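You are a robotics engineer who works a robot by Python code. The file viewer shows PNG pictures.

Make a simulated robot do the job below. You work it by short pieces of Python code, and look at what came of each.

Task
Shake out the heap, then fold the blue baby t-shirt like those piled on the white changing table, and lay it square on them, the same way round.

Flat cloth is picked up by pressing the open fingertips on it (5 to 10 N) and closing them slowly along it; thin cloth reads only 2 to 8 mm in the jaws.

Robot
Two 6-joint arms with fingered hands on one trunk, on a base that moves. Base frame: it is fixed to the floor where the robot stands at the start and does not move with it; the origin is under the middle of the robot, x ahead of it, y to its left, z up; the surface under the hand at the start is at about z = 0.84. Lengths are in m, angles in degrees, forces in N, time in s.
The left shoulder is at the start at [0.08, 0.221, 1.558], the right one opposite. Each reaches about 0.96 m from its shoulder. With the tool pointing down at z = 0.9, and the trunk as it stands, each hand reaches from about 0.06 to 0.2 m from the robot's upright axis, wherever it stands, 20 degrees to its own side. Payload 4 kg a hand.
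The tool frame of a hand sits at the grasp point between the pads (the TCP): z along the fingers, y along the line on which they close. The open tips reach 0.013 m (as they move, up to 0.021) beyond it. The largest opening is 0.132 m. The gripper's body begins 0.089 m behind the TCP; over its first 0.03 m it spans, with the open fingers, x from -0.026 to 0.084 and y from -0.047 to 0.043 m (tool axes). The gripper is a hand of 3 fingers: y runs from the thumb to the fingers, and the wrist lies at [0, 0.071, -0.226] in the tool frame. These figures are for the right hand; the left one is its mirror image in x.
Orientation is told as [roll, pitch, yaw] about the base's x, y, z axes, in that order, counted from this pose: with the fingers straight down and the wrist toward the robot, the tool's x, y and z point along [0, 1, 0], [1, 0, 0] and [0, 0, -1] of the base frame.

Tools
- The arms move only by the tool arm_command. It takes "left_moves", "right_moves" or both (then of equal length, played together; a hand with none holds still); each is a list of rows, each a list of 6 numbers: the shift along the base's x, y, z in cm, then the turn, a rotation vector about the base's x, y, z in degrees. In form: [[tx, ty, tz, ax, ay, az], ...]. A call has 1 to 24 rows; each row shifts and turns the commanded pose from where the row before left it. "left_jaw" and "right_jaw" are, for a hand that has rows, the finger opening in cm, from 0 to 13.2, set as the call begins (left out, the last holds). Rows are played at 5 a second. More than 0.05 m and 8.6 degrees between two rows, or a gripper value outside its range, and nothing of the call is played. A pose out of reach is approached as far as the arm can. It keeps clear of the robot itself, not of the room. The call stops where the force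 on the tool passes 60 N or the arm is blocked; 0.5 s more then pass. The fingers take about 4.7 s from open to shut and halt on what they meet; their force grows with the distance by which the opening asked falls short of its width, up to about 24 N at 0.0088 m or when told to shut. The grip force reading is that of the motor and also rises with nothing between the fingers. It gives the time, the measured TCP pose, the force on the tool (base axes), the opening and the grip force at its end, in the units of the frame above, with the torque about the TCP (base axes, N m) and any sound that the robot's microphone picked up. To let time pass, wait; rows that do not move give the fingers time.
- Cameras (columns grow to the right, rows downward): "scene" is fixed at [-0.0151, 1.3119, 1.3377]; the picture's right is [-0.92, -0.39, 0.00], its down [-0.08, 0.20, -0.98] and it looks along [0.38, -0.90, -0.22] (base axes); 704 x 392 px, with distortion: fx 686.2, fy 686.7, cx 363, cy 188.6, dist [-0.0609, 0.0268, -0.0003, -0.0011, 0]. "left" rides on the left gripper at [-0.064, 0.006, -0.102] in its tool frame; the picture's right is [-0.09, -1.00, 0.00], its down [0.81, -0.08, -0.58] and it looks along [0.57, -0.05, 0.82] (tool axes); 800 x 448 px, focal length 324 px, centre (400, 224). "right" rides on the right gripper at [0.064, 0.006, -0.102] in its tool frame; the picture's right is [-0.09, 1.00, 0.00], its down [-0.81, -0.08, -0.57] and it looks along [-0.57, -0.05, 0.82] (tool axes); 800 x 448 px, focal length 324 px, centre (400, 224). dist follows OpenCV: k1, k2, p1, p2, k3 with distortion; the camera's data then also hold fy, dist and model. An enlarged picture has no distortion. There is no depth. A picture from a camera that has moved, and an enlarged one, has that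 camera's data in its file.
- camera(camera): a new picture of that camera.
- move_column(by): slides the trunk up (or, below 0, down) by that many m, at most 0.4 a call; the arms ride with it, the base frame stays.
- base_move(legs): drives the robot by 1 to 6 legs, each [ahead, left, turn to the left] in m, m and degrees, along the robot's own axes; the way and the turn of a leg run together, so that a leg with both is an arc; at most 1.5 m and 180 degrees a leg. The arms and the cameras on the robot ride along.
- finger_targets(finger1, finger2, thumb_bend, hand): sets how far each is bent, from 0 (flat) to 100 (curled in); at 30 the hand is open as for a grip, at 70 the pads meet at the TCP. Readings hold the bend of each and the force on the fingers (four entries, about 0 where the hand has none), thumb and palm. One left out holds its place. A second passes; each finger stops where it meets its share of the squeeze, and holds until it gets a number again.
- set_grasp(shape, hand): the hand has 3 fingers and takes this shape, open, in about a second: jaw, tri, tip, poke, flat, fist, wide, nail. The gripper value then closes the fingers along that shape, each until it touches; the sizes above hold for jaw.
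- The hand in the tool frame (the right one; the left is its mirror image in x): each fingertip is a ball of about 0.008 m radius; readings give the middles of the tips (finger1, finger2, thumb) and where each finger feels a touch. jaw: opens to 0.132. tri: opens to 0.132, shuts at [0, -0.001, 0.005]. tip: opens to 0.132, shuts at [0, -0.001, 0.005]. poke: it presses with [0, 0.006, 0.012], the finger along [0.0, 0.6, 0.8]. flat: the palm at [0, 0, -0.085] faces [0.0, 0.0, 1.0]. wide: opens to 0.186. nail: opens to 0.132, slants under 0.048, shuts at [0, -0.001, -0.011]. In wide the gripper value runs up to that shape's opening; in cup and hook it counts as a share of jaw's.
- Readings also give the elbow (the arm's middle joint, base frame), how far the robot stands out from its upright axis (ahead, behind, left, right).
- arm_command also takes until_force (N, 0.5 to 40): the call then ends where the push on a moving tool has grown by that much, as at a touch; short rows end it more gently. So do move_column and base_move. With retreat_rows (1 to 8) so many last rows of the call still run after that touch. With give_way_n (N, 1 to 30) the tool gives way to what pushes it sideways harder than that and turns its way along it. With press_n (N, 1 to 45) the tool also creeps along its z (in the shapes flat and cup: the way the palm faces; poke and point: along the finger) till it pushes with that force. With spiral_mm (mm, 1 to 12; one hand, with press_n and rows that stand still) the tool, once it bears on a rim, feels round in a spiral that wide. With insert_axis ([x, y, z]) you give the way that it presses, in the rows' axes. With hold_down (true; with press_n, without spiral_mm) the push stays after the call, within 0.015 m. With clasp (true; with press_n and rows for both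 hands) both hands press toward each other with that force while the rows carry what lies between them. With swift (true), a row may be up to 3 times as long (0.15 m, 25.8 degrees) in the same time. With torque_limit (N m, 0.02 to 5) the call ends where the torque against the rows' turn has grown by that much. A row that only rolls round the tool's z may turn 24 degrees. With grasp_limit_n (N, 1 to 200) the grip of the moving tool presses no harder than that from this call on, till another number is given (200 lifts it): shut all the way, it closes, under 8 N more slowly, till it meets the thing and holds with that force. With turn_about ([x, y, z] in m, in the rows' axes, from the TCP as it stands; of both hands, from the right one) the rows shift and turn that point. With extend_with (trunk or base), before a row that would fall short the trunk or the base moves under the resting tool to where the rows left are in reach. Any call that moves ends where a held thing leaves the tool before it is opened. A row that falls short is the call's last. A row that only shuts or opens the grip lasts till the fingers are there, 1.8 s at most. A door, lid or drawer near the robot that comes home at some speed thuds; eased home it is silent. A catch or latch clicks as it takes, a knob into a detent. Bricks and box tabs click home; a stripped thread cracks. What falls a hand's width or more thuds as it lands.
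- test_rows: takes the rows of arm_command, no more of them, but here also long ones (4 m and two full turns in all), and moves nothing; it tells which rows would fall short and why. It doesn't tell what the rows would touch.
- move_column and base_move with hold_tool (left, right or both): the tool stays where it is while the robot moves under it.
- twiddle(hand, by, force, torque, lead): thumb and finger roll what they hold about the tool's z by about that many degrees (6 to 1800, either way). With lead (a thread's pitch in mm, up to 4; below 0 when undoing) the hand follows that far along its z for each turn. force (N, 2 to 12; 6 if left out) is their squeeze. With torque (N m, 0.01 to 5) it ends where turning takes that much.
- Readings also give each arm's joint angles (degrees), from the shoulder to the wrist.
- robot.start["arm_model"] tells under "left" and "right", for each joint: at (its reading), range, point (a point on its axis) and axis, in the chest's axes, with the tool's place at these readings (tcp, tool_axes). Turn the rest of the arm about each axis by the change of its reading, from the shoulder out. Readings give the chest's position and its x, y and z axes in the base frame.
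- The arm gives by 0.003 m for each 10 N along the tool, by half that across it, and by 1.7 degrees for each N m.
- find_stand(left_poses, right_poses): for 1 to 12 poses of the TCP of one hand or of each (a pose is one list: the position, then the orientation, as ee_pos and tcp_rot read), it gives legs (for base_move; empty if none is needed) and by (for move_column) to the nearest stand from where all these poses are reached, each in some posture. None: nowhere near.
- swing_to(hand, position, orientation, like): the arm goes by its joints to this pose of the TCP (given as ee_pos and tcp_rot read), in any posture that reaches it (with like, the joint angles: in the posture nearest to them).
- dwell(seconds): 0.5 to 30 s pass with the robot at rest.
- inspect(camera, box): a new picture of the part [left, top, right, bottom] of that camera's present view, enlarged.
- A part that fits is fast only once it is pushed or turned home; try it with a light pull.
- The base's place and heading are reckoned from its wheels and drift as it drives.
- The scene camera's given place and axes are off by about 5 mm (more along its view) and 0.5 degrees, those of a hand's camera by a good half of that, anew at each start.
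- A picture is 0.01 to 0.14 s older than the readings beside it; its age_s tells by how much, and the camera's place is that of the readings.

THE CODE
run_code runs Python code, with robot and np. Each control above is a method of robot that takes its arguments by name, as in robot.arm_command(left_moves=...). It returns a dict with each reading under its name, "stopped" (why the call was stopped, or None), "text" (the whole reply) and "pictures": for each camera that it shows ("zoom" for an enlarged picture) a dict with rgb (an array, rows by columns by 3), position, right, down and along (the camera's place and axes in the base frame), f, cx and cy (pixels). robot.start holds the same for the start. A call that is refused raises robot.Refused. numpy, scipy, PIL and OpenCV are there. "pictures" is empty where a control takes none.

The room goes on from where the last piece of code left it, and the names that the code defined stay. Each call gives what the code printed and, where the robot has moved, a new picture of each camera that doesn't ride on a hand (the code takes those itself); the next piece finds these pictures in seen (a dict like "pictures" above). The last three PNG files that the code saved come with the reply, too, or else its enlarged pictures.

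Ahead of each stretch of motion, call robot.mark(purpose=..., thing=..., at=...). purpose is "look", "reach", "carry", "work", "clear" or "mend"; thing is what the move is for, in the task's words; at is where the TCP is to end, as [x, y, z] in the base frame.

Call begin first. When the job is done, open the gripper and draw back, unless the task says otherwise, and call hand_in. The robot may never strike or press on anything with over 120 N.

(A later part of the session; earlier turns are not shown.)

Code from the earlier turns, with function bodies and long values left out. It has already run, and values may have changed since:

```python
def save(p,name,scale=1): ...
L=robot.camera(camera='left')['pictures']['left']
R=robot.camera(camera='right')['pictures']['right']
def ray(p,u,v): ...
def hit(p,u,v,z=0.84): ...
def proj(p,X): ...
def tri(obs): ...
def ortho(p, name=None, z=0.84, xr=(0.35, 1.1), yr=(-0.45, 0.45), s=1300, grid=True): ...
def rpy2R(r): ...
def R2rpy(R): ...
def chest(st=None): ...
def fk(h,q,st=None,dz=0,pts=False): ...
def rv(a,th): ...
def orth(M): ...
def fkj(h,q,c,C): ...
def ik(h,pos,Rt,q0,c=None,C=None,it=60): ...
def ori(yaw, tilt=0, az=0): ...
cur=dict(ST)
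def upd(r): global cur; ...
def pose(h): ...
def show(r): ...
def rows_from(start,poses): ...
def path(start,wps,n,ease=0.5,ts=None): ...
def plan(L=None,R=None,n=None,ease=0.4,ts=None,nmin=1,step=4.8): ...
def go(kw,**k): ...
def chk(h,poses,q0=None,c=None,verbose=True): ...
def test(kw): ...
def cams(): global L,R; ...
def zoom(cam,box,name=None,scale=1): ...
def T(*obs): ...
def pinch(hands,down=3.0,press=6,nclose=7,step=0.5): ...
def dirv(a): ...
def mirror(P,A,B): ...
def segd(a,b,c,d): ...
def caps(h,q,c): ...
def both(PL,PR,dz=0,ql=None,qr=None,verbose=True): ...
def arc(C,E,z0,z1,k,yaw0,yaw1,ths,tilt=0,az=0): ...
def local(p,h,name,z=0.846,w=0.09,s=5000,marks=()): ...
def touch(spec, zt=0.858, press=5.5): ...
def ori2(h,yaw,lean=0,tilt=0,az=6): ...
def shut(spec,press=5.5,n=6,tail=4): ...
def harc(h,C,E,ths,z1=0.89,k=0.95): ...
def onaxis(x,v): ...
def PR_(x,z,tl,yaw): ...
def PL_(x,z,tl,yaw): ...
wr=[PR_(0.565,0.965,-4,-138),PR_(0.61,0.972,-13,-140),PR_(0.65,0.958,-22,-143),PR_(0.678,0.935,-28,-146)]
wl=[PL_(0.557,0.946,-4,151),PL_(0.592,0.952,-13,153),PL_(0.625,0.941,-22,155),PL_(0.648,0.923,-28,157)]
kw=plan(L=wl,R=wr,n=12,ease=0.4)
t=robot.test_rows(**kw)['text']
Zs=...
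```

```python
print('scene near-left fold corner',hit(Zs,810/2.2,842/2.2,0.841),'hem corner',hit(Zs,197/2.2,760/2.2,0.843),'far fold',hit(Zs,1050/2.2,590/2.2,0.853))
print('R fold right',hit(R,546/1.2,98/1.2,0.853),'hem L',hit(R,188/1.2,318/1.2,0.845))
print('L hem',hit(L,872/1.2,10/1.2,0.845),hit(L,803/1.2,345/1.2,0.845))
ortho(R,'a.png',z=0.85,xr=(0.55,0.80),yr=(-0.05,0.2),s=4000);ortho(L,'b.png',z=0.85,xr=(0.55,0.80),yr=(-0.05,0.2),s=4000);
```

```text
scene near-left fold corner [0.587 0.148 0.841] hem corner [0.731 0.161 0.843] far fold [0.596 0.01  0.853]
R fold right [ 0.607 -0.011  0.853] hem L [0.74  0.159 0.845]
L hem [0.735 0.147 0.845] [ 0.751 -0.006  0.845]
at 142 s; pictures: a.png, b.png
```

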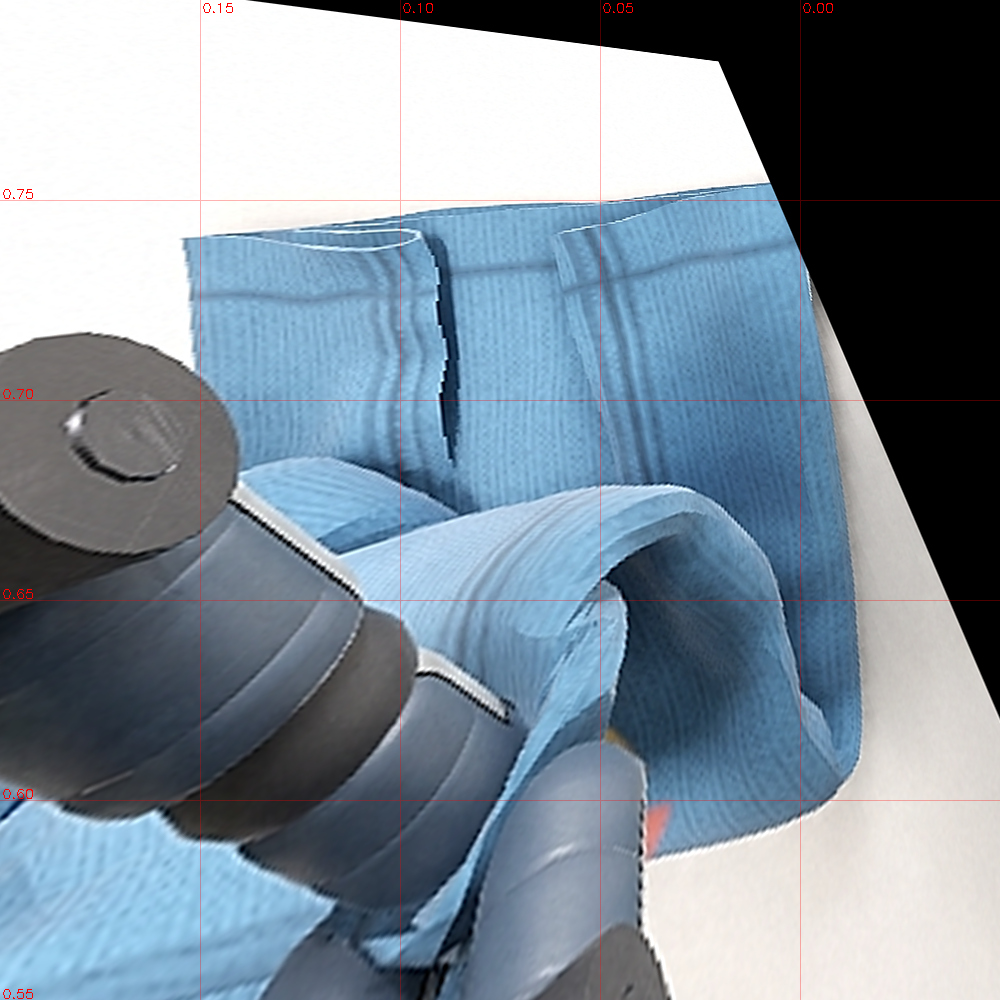

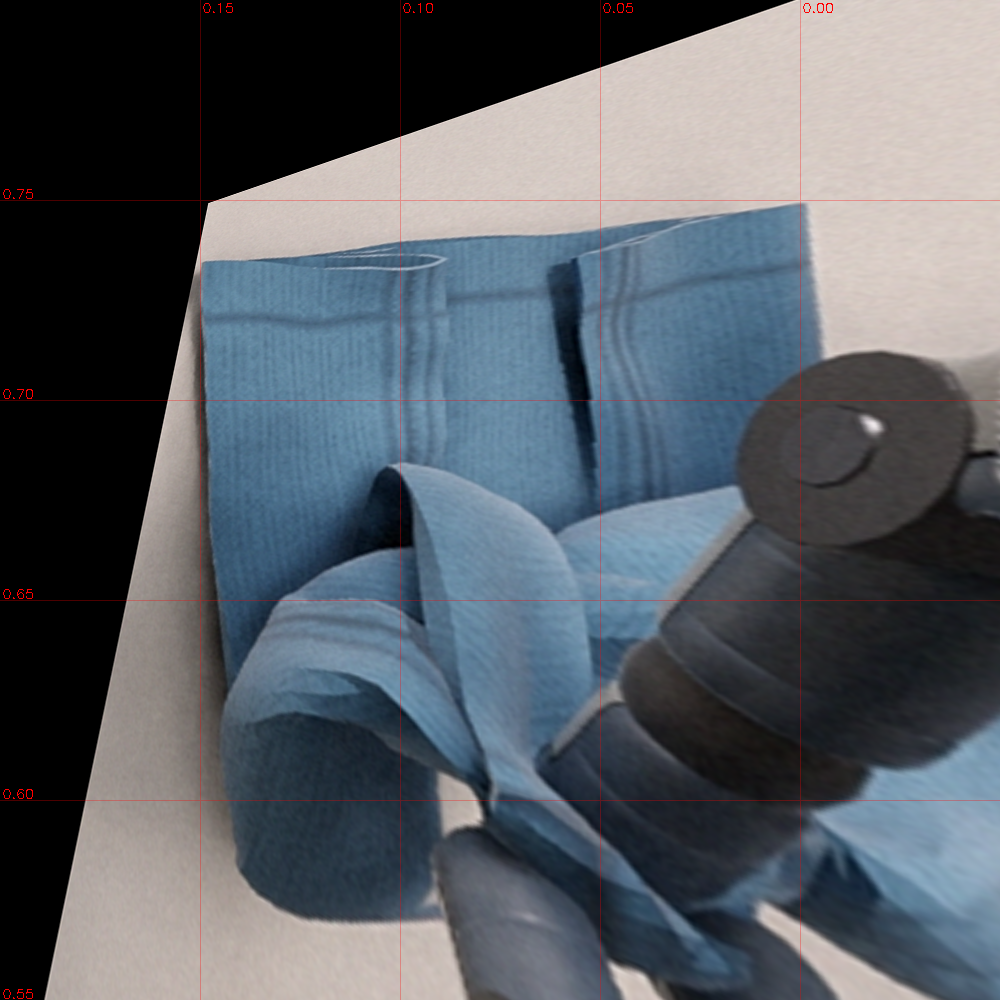

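```python
robot.mark(purpose='work',thing='blue baby t-shirt: lay the collar on the hem',at=[0.735,0.025,0.895])
kw=plan(L=[PL_(0.672,0.908,-28,157)],R=[PR_(0.700,0.914,-28,-145)],n=4,ease=0.3)
r=go(kw)
wr=[PR_(0.712,0.907,-25,-145),PR_(0.735,0.897,-17,-146),PR_(0.76,0.890,-6,-147)]
wl=[PL_(0.686,0.902,-25,157),PL_(0.712,0.895,-17,158),PL_(0.74,0.890,-6,159)]
both(wl,wr)
kw=plan(L=wl,R=wr,n=10,ease=0.3,ts=[1.3,2.3,3.3])
t=robot.test_rows(**kw)['text'];print(t[:200])
if 'short' not in t:
    r=go(kw,left_jaw=3.6,right_jaw=3.6)
    cams();save(L,'l.png',1.2);save(R,'r.png',1.2)
    Zs=zoom('scene',[215,205,365,290],'z.png',2.2)
```

```text
t 143.1 stopped None
left [0.672 0.127 0.908] [21.7, -24.5, 153.9] F [0.9, 0.2, 0.4] gap 0.0 grip 24.0 ff [0.1, 0.0, 0.1, 0.0, 0.0, 0.0] q [-3.1, 26.7, 0.0, 67.9, 22.1, -85.0, 168.7]
right [0.7   0.02  0.914] [-21.4, -24.3, -142.0] F [0.6, 0.4, 0.2] gap 0.0 grip 11.1 ff [0.0, 0.1, 0.0, 0.1, 0.0, 0.1] q [-17.9, 41.5, 0.0, 43.6, 22.1, -75.1, 167.7]
[0.686 0.128 0.902] [ -3  28  65  22 -81 167] 0.0 | [0.712 0.022 0.907] [-18  43  39  22 -70 165] 0.0 | clear 0.036 fing-fing
[0.712 0.131 0.895] [ -3  27  67  20 -74 165] 0.0 | [0.735 0.025 0.897] [-18  41  43  21 -63 164] 0.0 | clear 0.035 fing-fing
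[0.74  0.134 0.89 ] [ -4  24  71  19 -64 163] 0.0 | [0.76  0.028 0.89 ] [-19  36  50  19 -55 163] 0.0 | clear 0.035 fing-fing
every row is in reach
left fingertips at the last pose, as now bent (base frame): [[0.736, 0.147, 0.883], [0.73, 0.124, 0.888], [0.747, 0.131, 0.887]]
right fingertips at the last pose, as now bent (b
t 146.4 stopped None
left [0.74  0.134 0.89 ] [9.8, -5.4, 158.6] F [0.0, 0.5, 1.0] gap 0.0366 grip 0.0 ff [0.0, 0.0, 0.0, 0.0, 0.1, 0.1] q [-3.7, 23.0, 0.0, 72.0, 19.2, -64.4, 162.6]
right [0.76  0.028 0.89 ] [-9.8, -5.5, -146.8] F [-0.5, 0.1, -0.1] gap 0.0371 grip 0.1 ff [0.1, 0.1, 0.0, 0.0, 0.0, 0.0] q [-18.8, 35.4, 0.0, 51.8, 18.8, -56.0, 163.3]
at 149 s; pictures: scene, l.png, r.png, z.png
```

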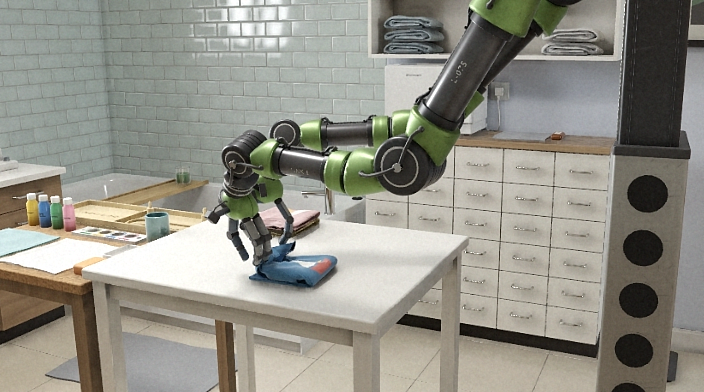

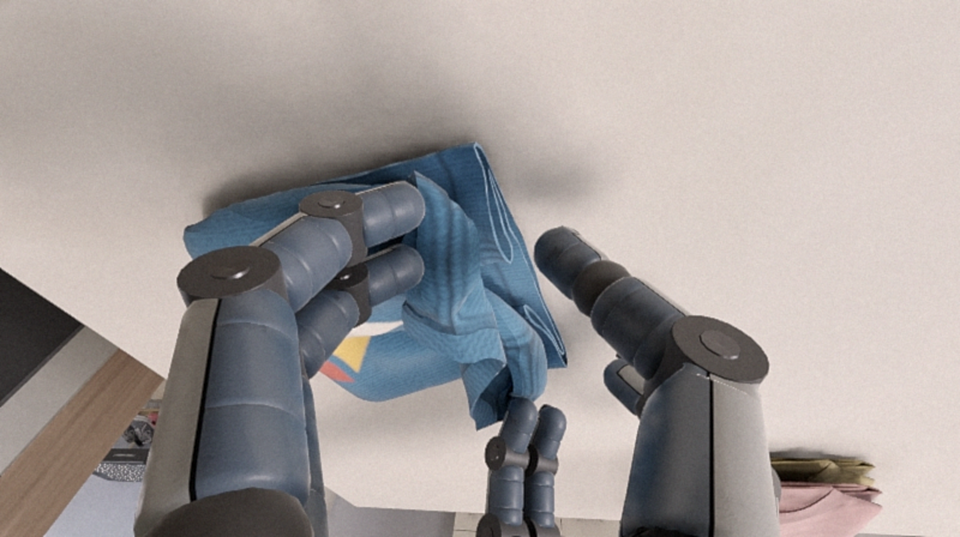

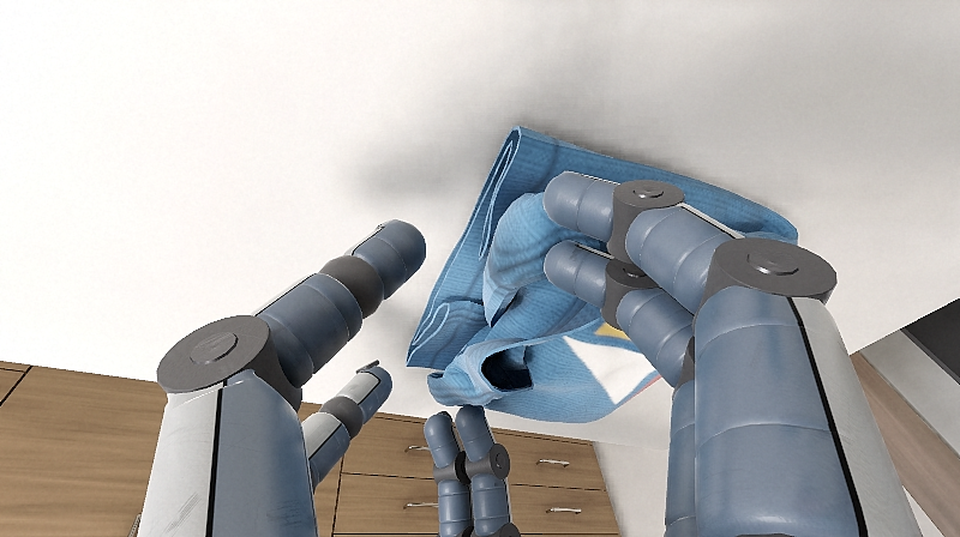

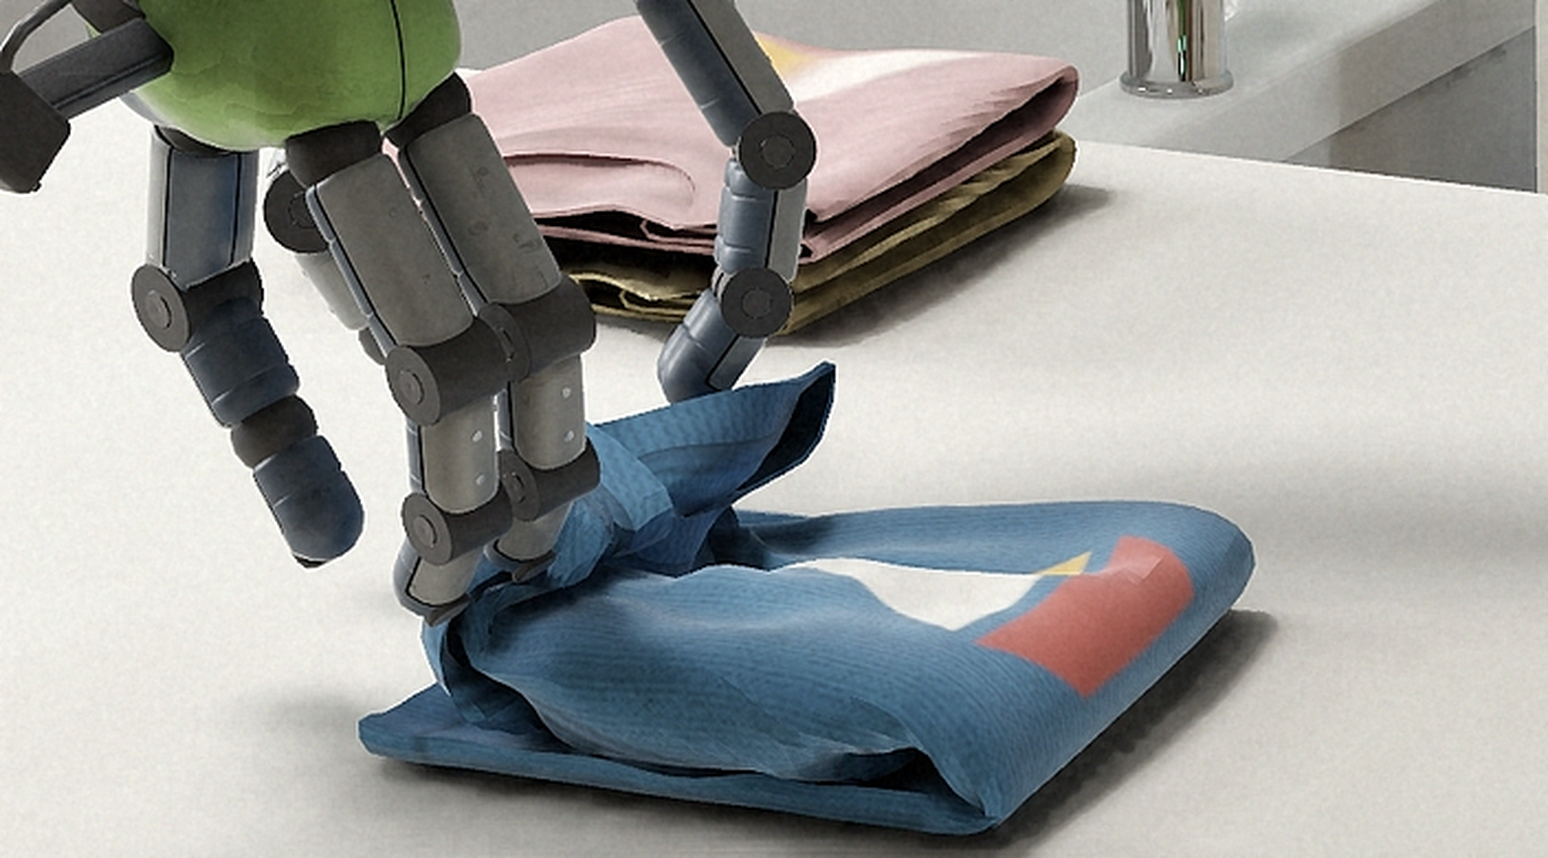

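```python
ZL9=zoom('left',[290,120,520,370],'a.png',1.9);ZR9=zoom('right',[320,120,580,370],'b.png',1.9);ZS11=zoom('scene',[245,235,325,285],'c.png',2.2)
print(cur['left_fingertips'],cur['right_fingertips'])
for h in ('left','right'):
    p,Q=pose(h);print(h,[np.round(p+Q@np.array(f),3).tolist() for f in cur[h+'_fingertips']])
```

```text
[[-0.0127, 0.0264, 0.005], [0.0125, 0.0259, 0.0051], [-0.0004, -0.0275, 0.0042]] [[0.0123, 0.0257, 0.0051], [-0.012, 0.0261, 0.0049], [0.0002, -0.0268, 0.0035]]
left [[0.719, 0.155, 0.886], [0.711, 0.131, 0.89], [0.765, 0.124, 0.884]]
right [[0.745, 0.004, 0.886], [0.732, 0.024, 0.89], [0.782, 0.043, 0.884]]
at 150 s; pictures: a.png, b.png, c.png
```

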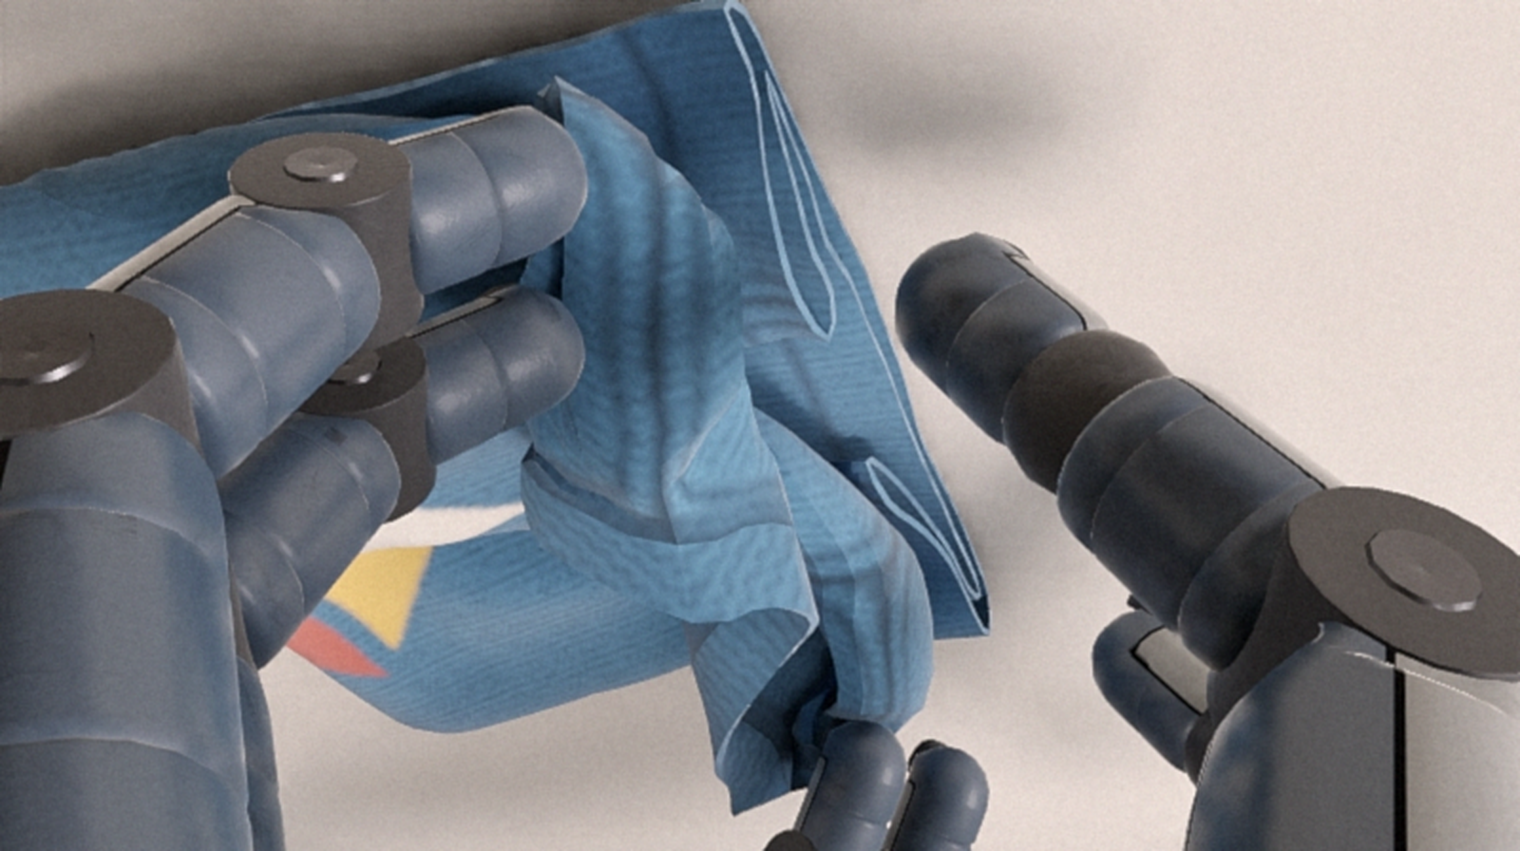

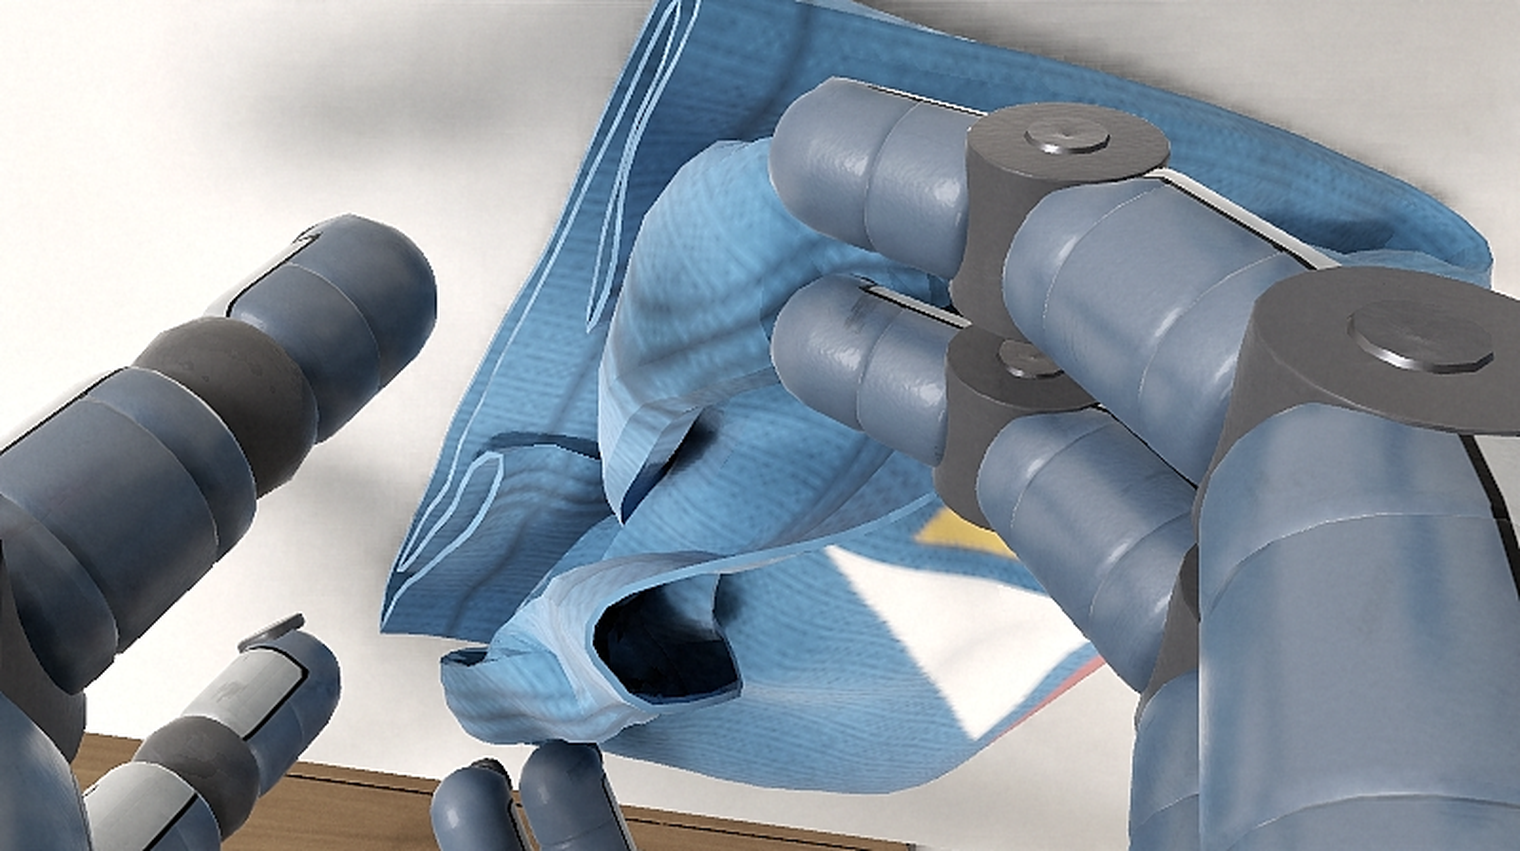

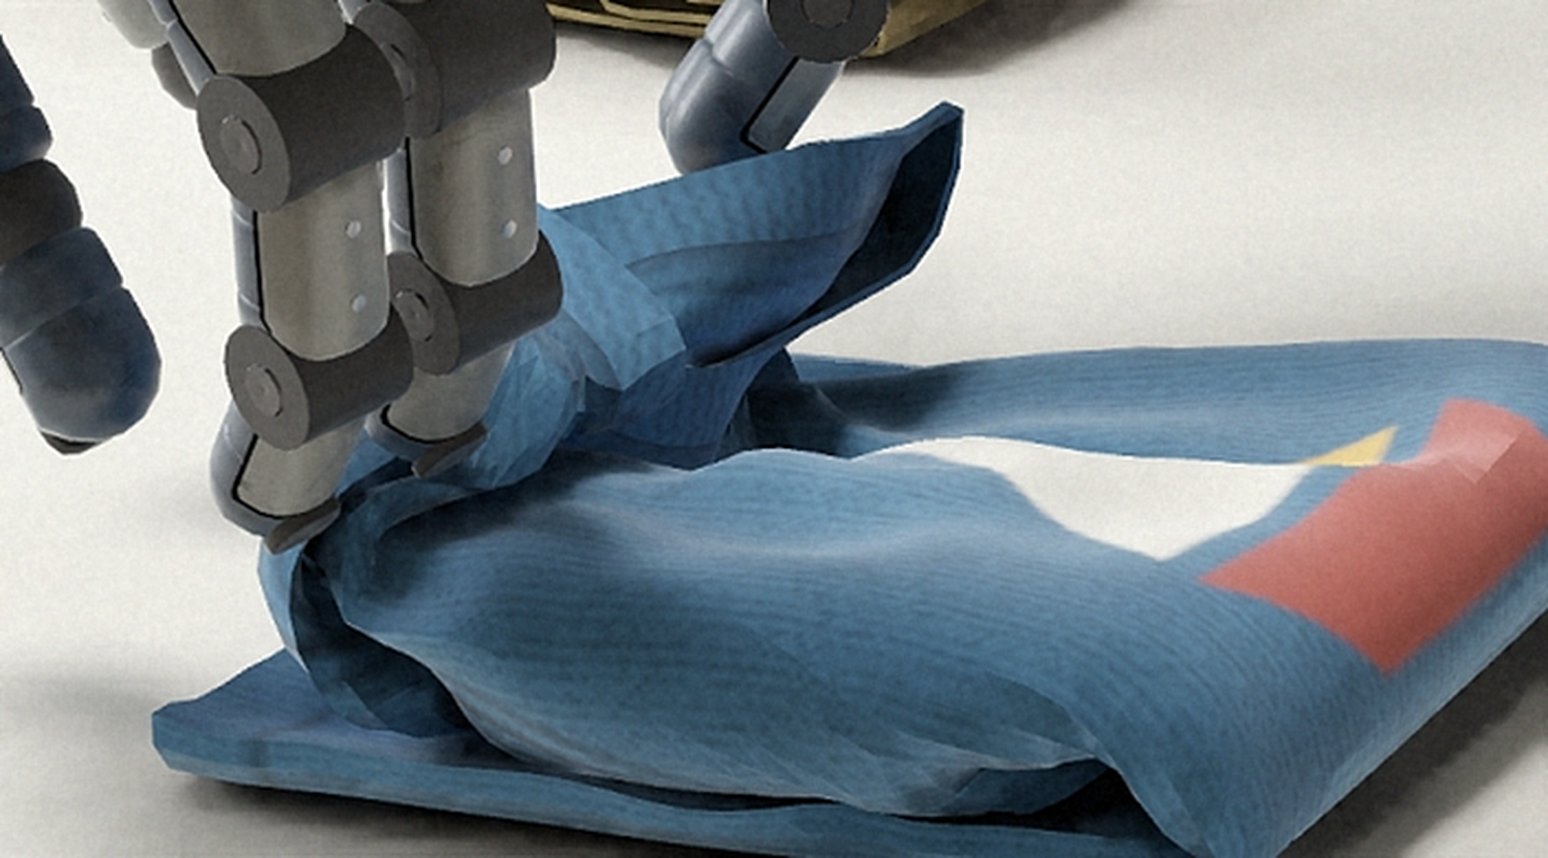

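```python
wl=[((0.742,0.135,0.93),ori2('left',150,5,0)),((0.71,0.115,0.98),ori(118,10)),((0.685,0.095,0.99),ori(96,14))]
wr=[((0.765,0.02,0.935),ori2('right',-140,5,0)),((0.68,-0.05,0.965),ori(-112,18)),((0.575,-0.04,0.95),ori(-88,35))]
ts=[1,2.6,4]
both(path(pose('left'),wl,8,0.4,ts),path(pose('right'),wr,8,0.4,ts))
kw=plan(L=wl,R=wr,ease=0.3,nmin=12,ts=ts)
t=robot.test_rows(**kw)['text'];print(t[:200])
if 'short' not in t:
    robot.mark(purpose='reach',thing='blue baby t-shirt, chest',at=[0.66,0.07,0.875])
    r=go(kw,left_jaw=7.5,right_jaw=2.0)
    cams();save(L,'l.png',1.5)
    ortho(L,'a.png',z=0.865,xr=(0.55,0.80),yr=(-0.05,0.2),s=4000)
    ZS12=zoom('scene',[245,235,345,292],'c.png',2.2)
```

```text
[0.741 0.135 0.906] [ -4  23  74  20 -65 159] 0.0 | [0.764 0.027 0.909] [-19  35  55  19 -58 161] 0.0 | clear 0.036 fing-fing
[0.742 0.135 0.924] [ -4  21  79  21 -67 155] 0.0 | [0.765 0.022 0.93 ] [-18  32  63  20 -60 157] 0.0 | clear 0.039 fing-fing
[0.739 0.133 0.945] [ -4  20  85  25 -70 146] 0.0 | [0.757 0.007 0.946] [-18  27  73  22 -63 148] 0.0 | clear 0.042 wrist-wrist
[0.725 0.124 0.966] [ -5  17  92  28 -75 135] 0.0 | [ 0.722 -0.03   0.959] [-16  17  90  25 -68 134] 0.0 | clear 0.061 wrist-wrist
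[0.71  0.115 0.98 ] [ -5  14  97  32 -79 123] 0.0 | [ 0.68  -0.05   0.965] [-14   7 103  29 -70 120] 0.0 | clear 0.077 wrist-wrist
[0.7   0.107 0.986] [ -6  14  99  35 -84 116] 0.0 | [ 0.641 -0.049  0.963] [-17  -1 110  30 -69 110] 0.0 | clear 0.084 wrist-wrist
[0.691 0.1   0.989] [ -7  13 101  36 -87 111] 0.0 | [ 0.605 -0.046  0.957] [-19  -8 115  30 -67 101] 0.0 | clear 0.095 wrist-cam
[0.685 0.095 0.99 ] [ -7  13 101  37 -90 106] 0.0 | [ 0.575 -0.04   0.95 ] [-22 -13 118  29 -63  94] 0.0 | clear 0.095 wrist-cam
every row is in reach
left fingertips at the last pose, as now bent (base frame): [[0.695, 0.122, 0.987], [0.672, 0.119, 0.981], [0.689, 0.068, 0.987]]
right fingertips at the last pose, as now bent (
t 153.3 stopped None
left [0.686 0.094 0.99 ] [-14.1, 1.4, 95.7] F [0.6, -0.2, -0.3] gap 0.074 grip 0.1 ff [0.0, 0.0, 0.1, 0.0, 0.1, 0.0] q [-7.3, 12.4, 0.0, 102.0, 37.0, -89.9, 106.2]
right [ 0.575 -0.04   0.95 ] [34.9, -1.1, -88.1] F [-1.3, -0.8, -1.3] gap 0.0196 grip 0.1 ff [0.0, 0.0, 0.1, 0.0, 0.0, 0.0] q [-22.3, -13.8, 0.0, 118.8, 29.2, -63.6, 93.9]
at 153 s; pictures: scene, l.png, a.png, c.png
```

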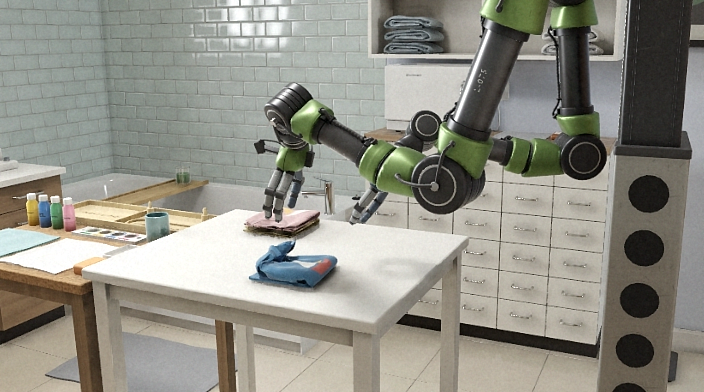

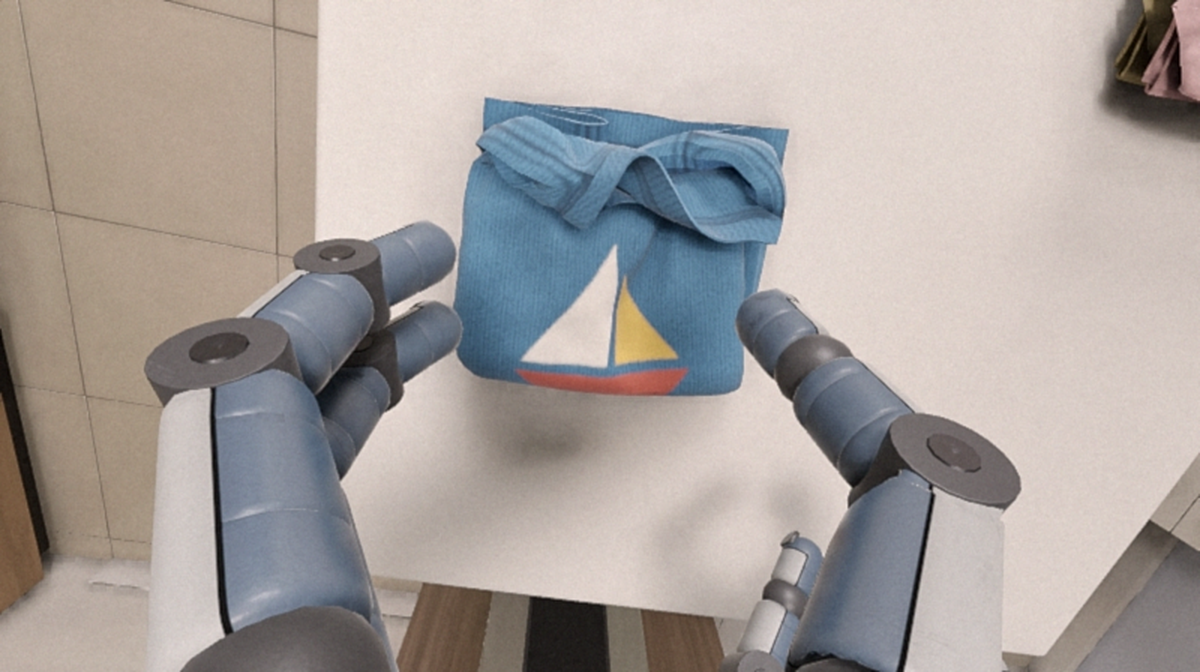

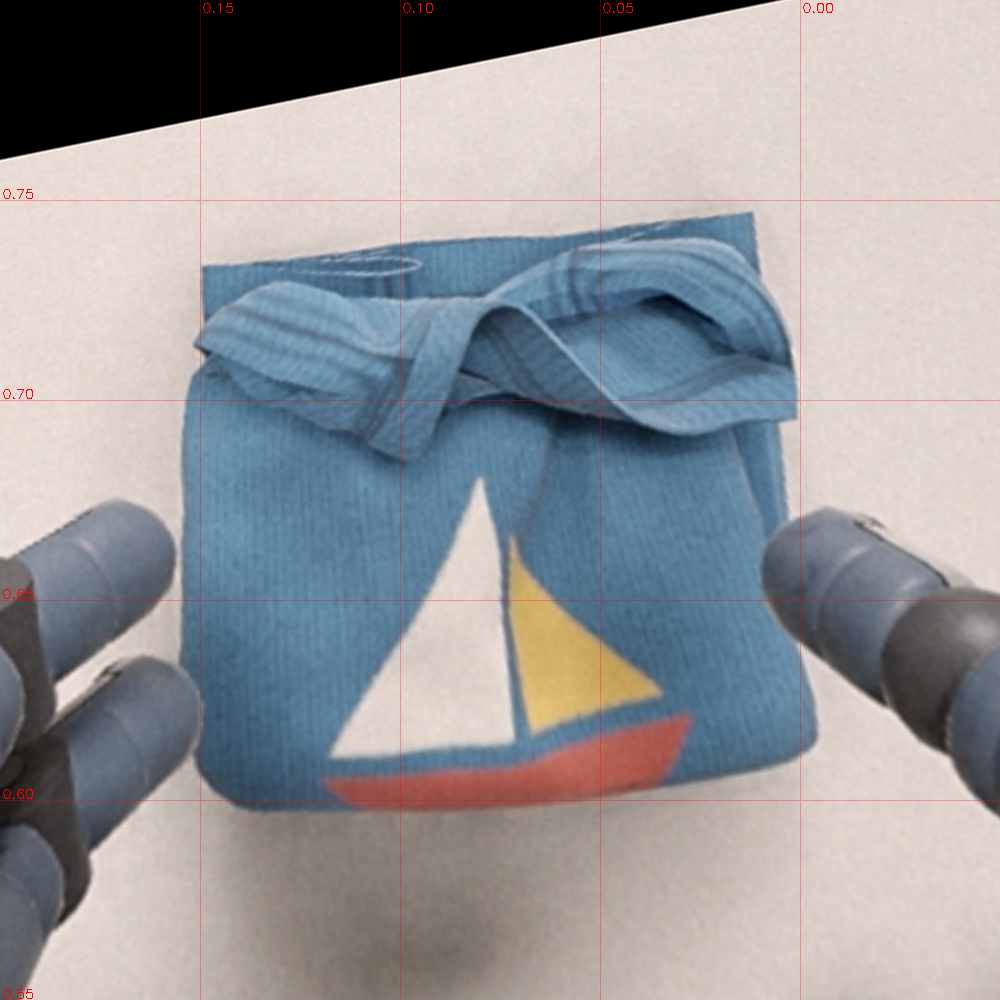

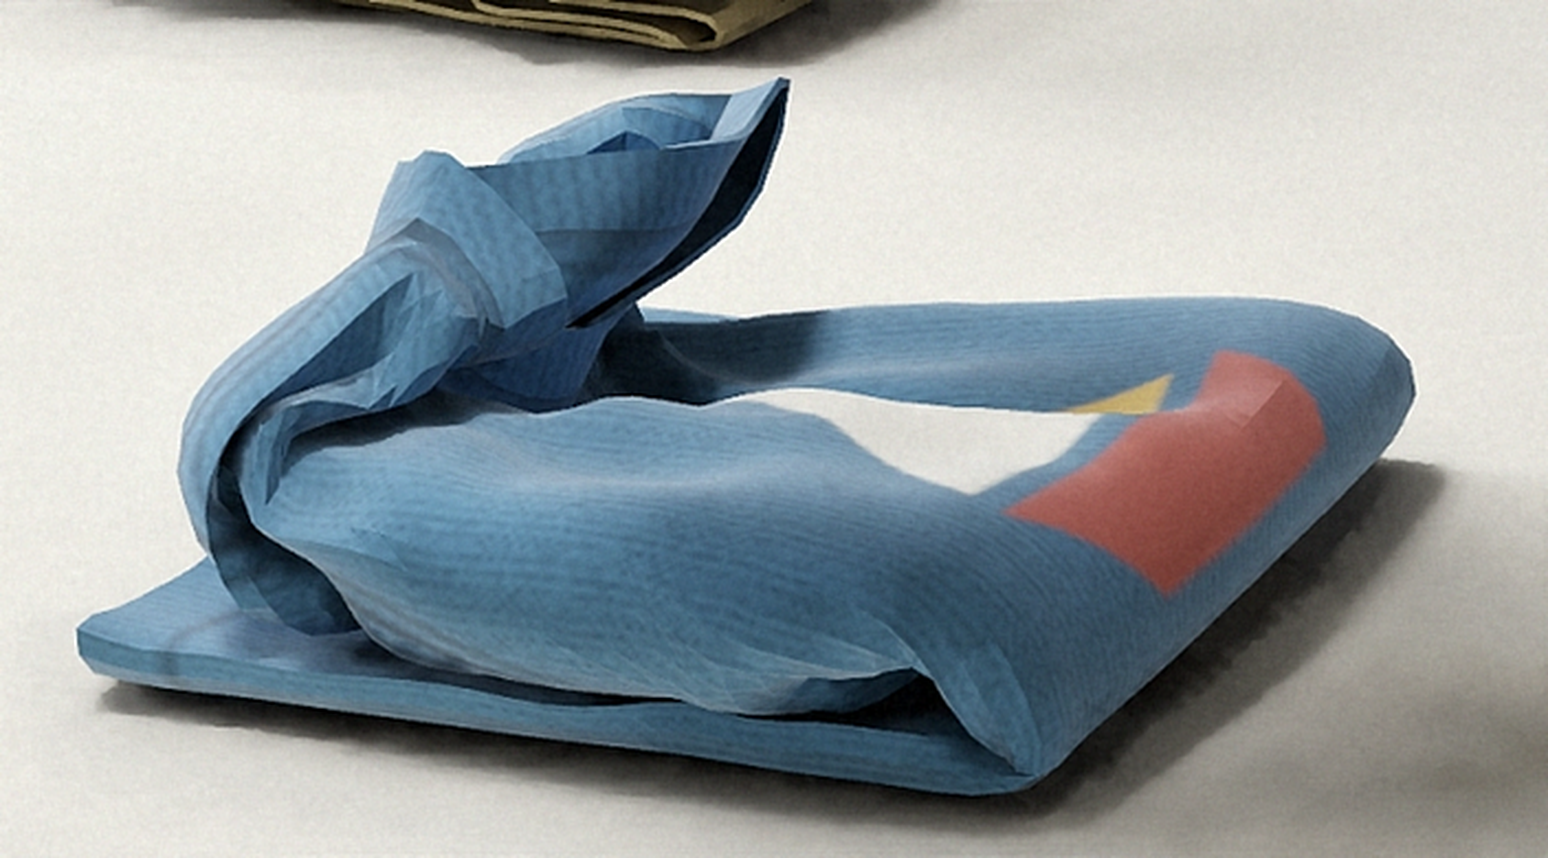

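```python
wl=[((0.668,0.075,0.94),ori(96,4)),((0.660,0.069,0.885),ori(96,0))]
wr=[((0.595,0.045,0.925),ori(-85,37)),((0.611,0.080,0.886),ori(-84,38,6))]
both(path(pose('left'),wl,4),path(pose('right'),wr,4))
both([((0.660,0.069,0.870),ori(96,0)),((0.78,0.082,0.866),ori(96,0))],[((0.611,0.080,0.868),ori(-84,38,6))]*2)
kw=plan(L=wl,R=wr,ease=0.5,nmin=8)
t=robot.test_rows(**kw)['text'];print(t[:600])
if 'short' not in t:
    r=go(kw,left_jaw=7.0)
    r=go(dict(right_moves=[[0,0,-0.45,0,0,0]]*6),until_force=3.5)
    cams();save(L,'l.png',1.3);zoom('scene',[235,215,365,292],'c.png',2.2)
```

```text
[0.678 0.085 0.972] [ -8  14  98  37 -90 108] 0.0 | [ 0.58  -0.01   0.947] [-27 -11 115  26 -61  97] 0.0 | clear 0.058 wrist-cam
[0.668 0.075 0.941] [ -9  15  91  38 -90 109] 0.0 | [0.59  0.031 0.932] [-33  -7 109  22 -57 100] 0.0 | clear 0.022 wrist-cam
[0.662 0.07  0.908] [-10  15  85  38 -87 108] 0.0 | [0.602 0.063 0.91 ] [-35  -3 101  23 -51  99] 0.0 | clear 0.002 wrist-cam
[0.66  0.069 0.885] [-10  16  81  38 -85 106] 0.0 | [0.611 0.08  0.886] [-36  -1  94  27 -46  95] 0.0 | clear -0.004 wrist-cam
[0.66  0.069 0.87 ] [-10  16  78  39 -83 105] 0.0 | [0.611 0.08  0.868] [-36  -1  91  28 -43  93] 0.0 | clear -0.004 wrist-cam
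[0.78  0.082 0.866] [ -7  41  37  41 -73  92] 0.0 | [0.611 0.08  0.868] [-36  -1  91  28 -43  93] 0.0 | clear 0.103 fore-cam
every row is in reach
left fingertips at the last pose, as now bent (base frame): [[0.666, 0.116, 0.88], [0.642, 0.113, 0.88], [0.664, 0.024, 0.881]]
right fingertips at the last pose, as now bent (base frame): [[0.625, 0.064, 0.889], [0.607, 0.062, 0.873], [0.611, 0.1, 0.882]]
t 155.4 stopped None
left [0.659 0.069 0.885] [0.1, 0.2, 96.0] F [0.3, -0.3, 0.3] gap 0.069 grip 0.0 ff [0.0, 0.1, 0.0, 0.0, 0.0, 0.0] q [-9.8, 14.8, 0.0, 82.4, 38.5, -85.5, 106.7]
right [0.611 0.08  0.886] [37.9, 0.0, -84.1] F [-1.7, -1.5, -1.1] gap 0.0196 grip 0.0 ff [0.1, 0.0, 0.0, 0.0, 0.0, 0.0] q [-35.9, -2.0, 0.0, 95.3, 26.4, -46.1, 95.6]
t 157.4 stopped stopped in row 6 (right hand): the force on the tool changed by as much as was asked; the commanded pose now lies on the row's line, as far along as the tool got
left [0.659 0.069 0.885] [0.1, 0.2, 95.9] F [0.3, -0.1, 0.2] gap 0.069 grip 0.0 ff [0.0, 0.0, 0.0, 0.0, 0.1, 0.0] q [-9.8, 14.9, 0.0, 82.4, 38.5, -85.5, 106.7]
right [0.611 0.081 0.864] [37.8, -0.1, -84.1] F [-1.4, -0.6, 0.3] gap 0.0201 grip 0.0 ff [0.0, 0.0, 0.0, 0.0, 0.1, 0.0] q [-35.9, -1.6, 0.0, 91.3, 28.1, -42.9, 93.2]
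at 157 s; pictures: scene, l.png, c.png
```

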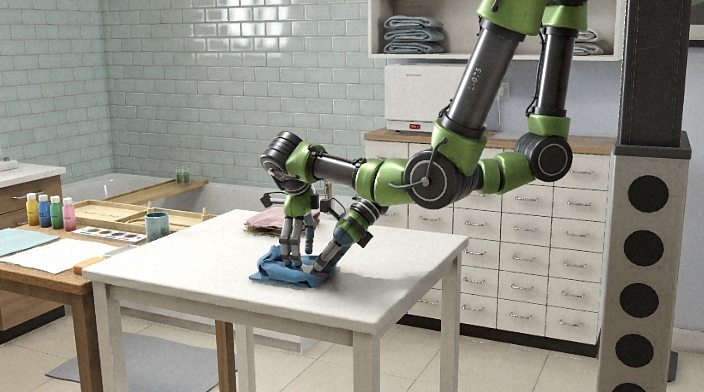

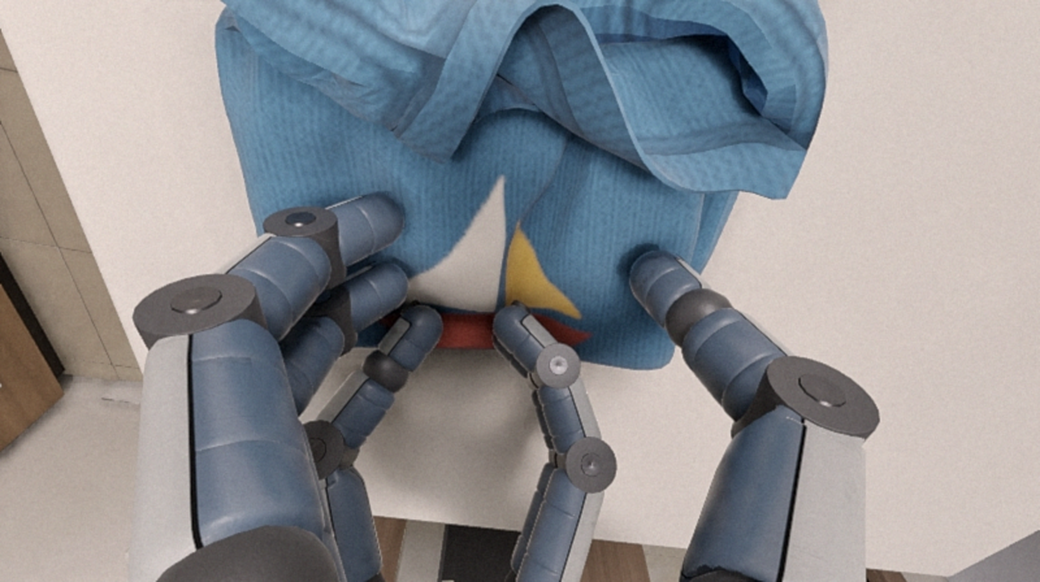

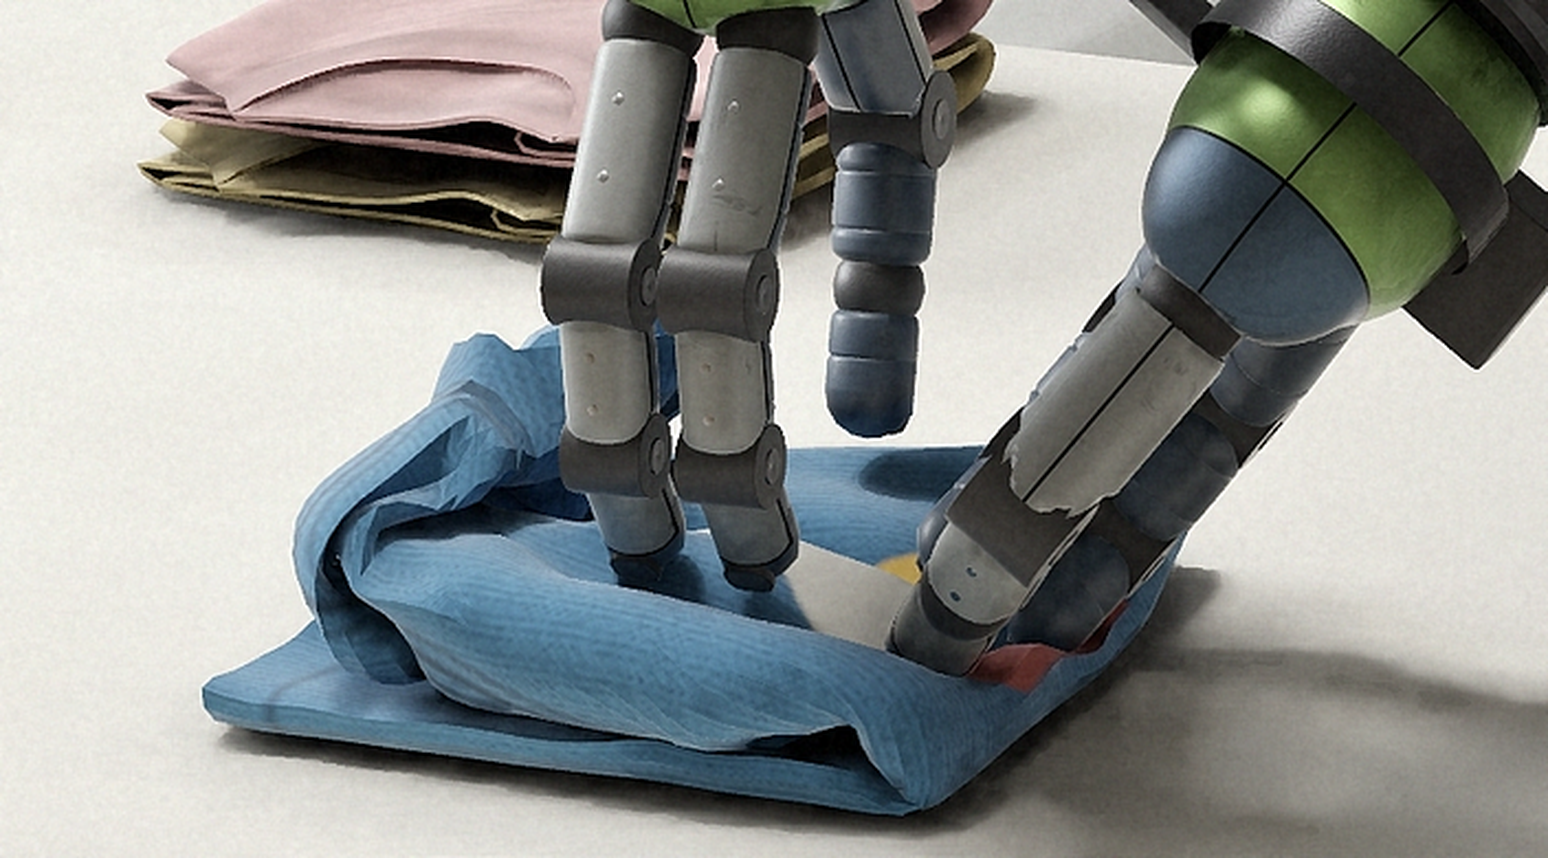

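```python
robot.mark(purpose='work',thing='blue baby t-shirt: smooth the collar flat',at=[0.79,0.083,0.868])
pr,Qr=pose('right')
wl=[((0.664,0.0695,0.869),ori(96)),((0.70,0.073,0.866),ori(96)),((0.745,0.078,0.864),ori(96)),((0.785,0.083,0.864),ori(96,3))]
kw=plan(L=wl,ease=0.3,n=16)
kw['right_moves']=[[0,0,-0.08,0,0,0]]+[[0,0,0,0,0,0]]*15
t=robot.test_rows(**kw)['text'];print(t[:100])
if 'short' not in t:
    r=go(kw)
    cams();save(L,'l.png',1.3);save(R,'r.png',1.2);zoom('scene',[215,215,355,292],'c.png',2.2)
```

```text
every row is in reach
left fingertips at the last pose, as now bent (base frame): [[0.792, 0.126, 0.
t 161.2 stopped None
left [0.785 0.083 0.864] [-2.9, 0.2, 96.0] F [0.5, -0.2, 0.2] gap 0.0697 grip 0.0 ff [0.0, 0.1, 0.1, 0.0, 0.0, 0.1] q [-6.6, 36.8, 0.0, 44.1, 40.6, -72.6, 91.8]
right [0.61  0.08  0.864] [37.9, -0.1, -84.1] F [-0.8, -0.4, 2.2] gap 0.0199 grip 0.0 ff [0.0, 0.0, 0.1, 0.0, 0.0, 0.1] q [-36.0, -1.8, 0.0, 91.5, 28.0, -42.8, 93.2]
at 161 s; pictures: scene, l.png, r.png, c.png
```

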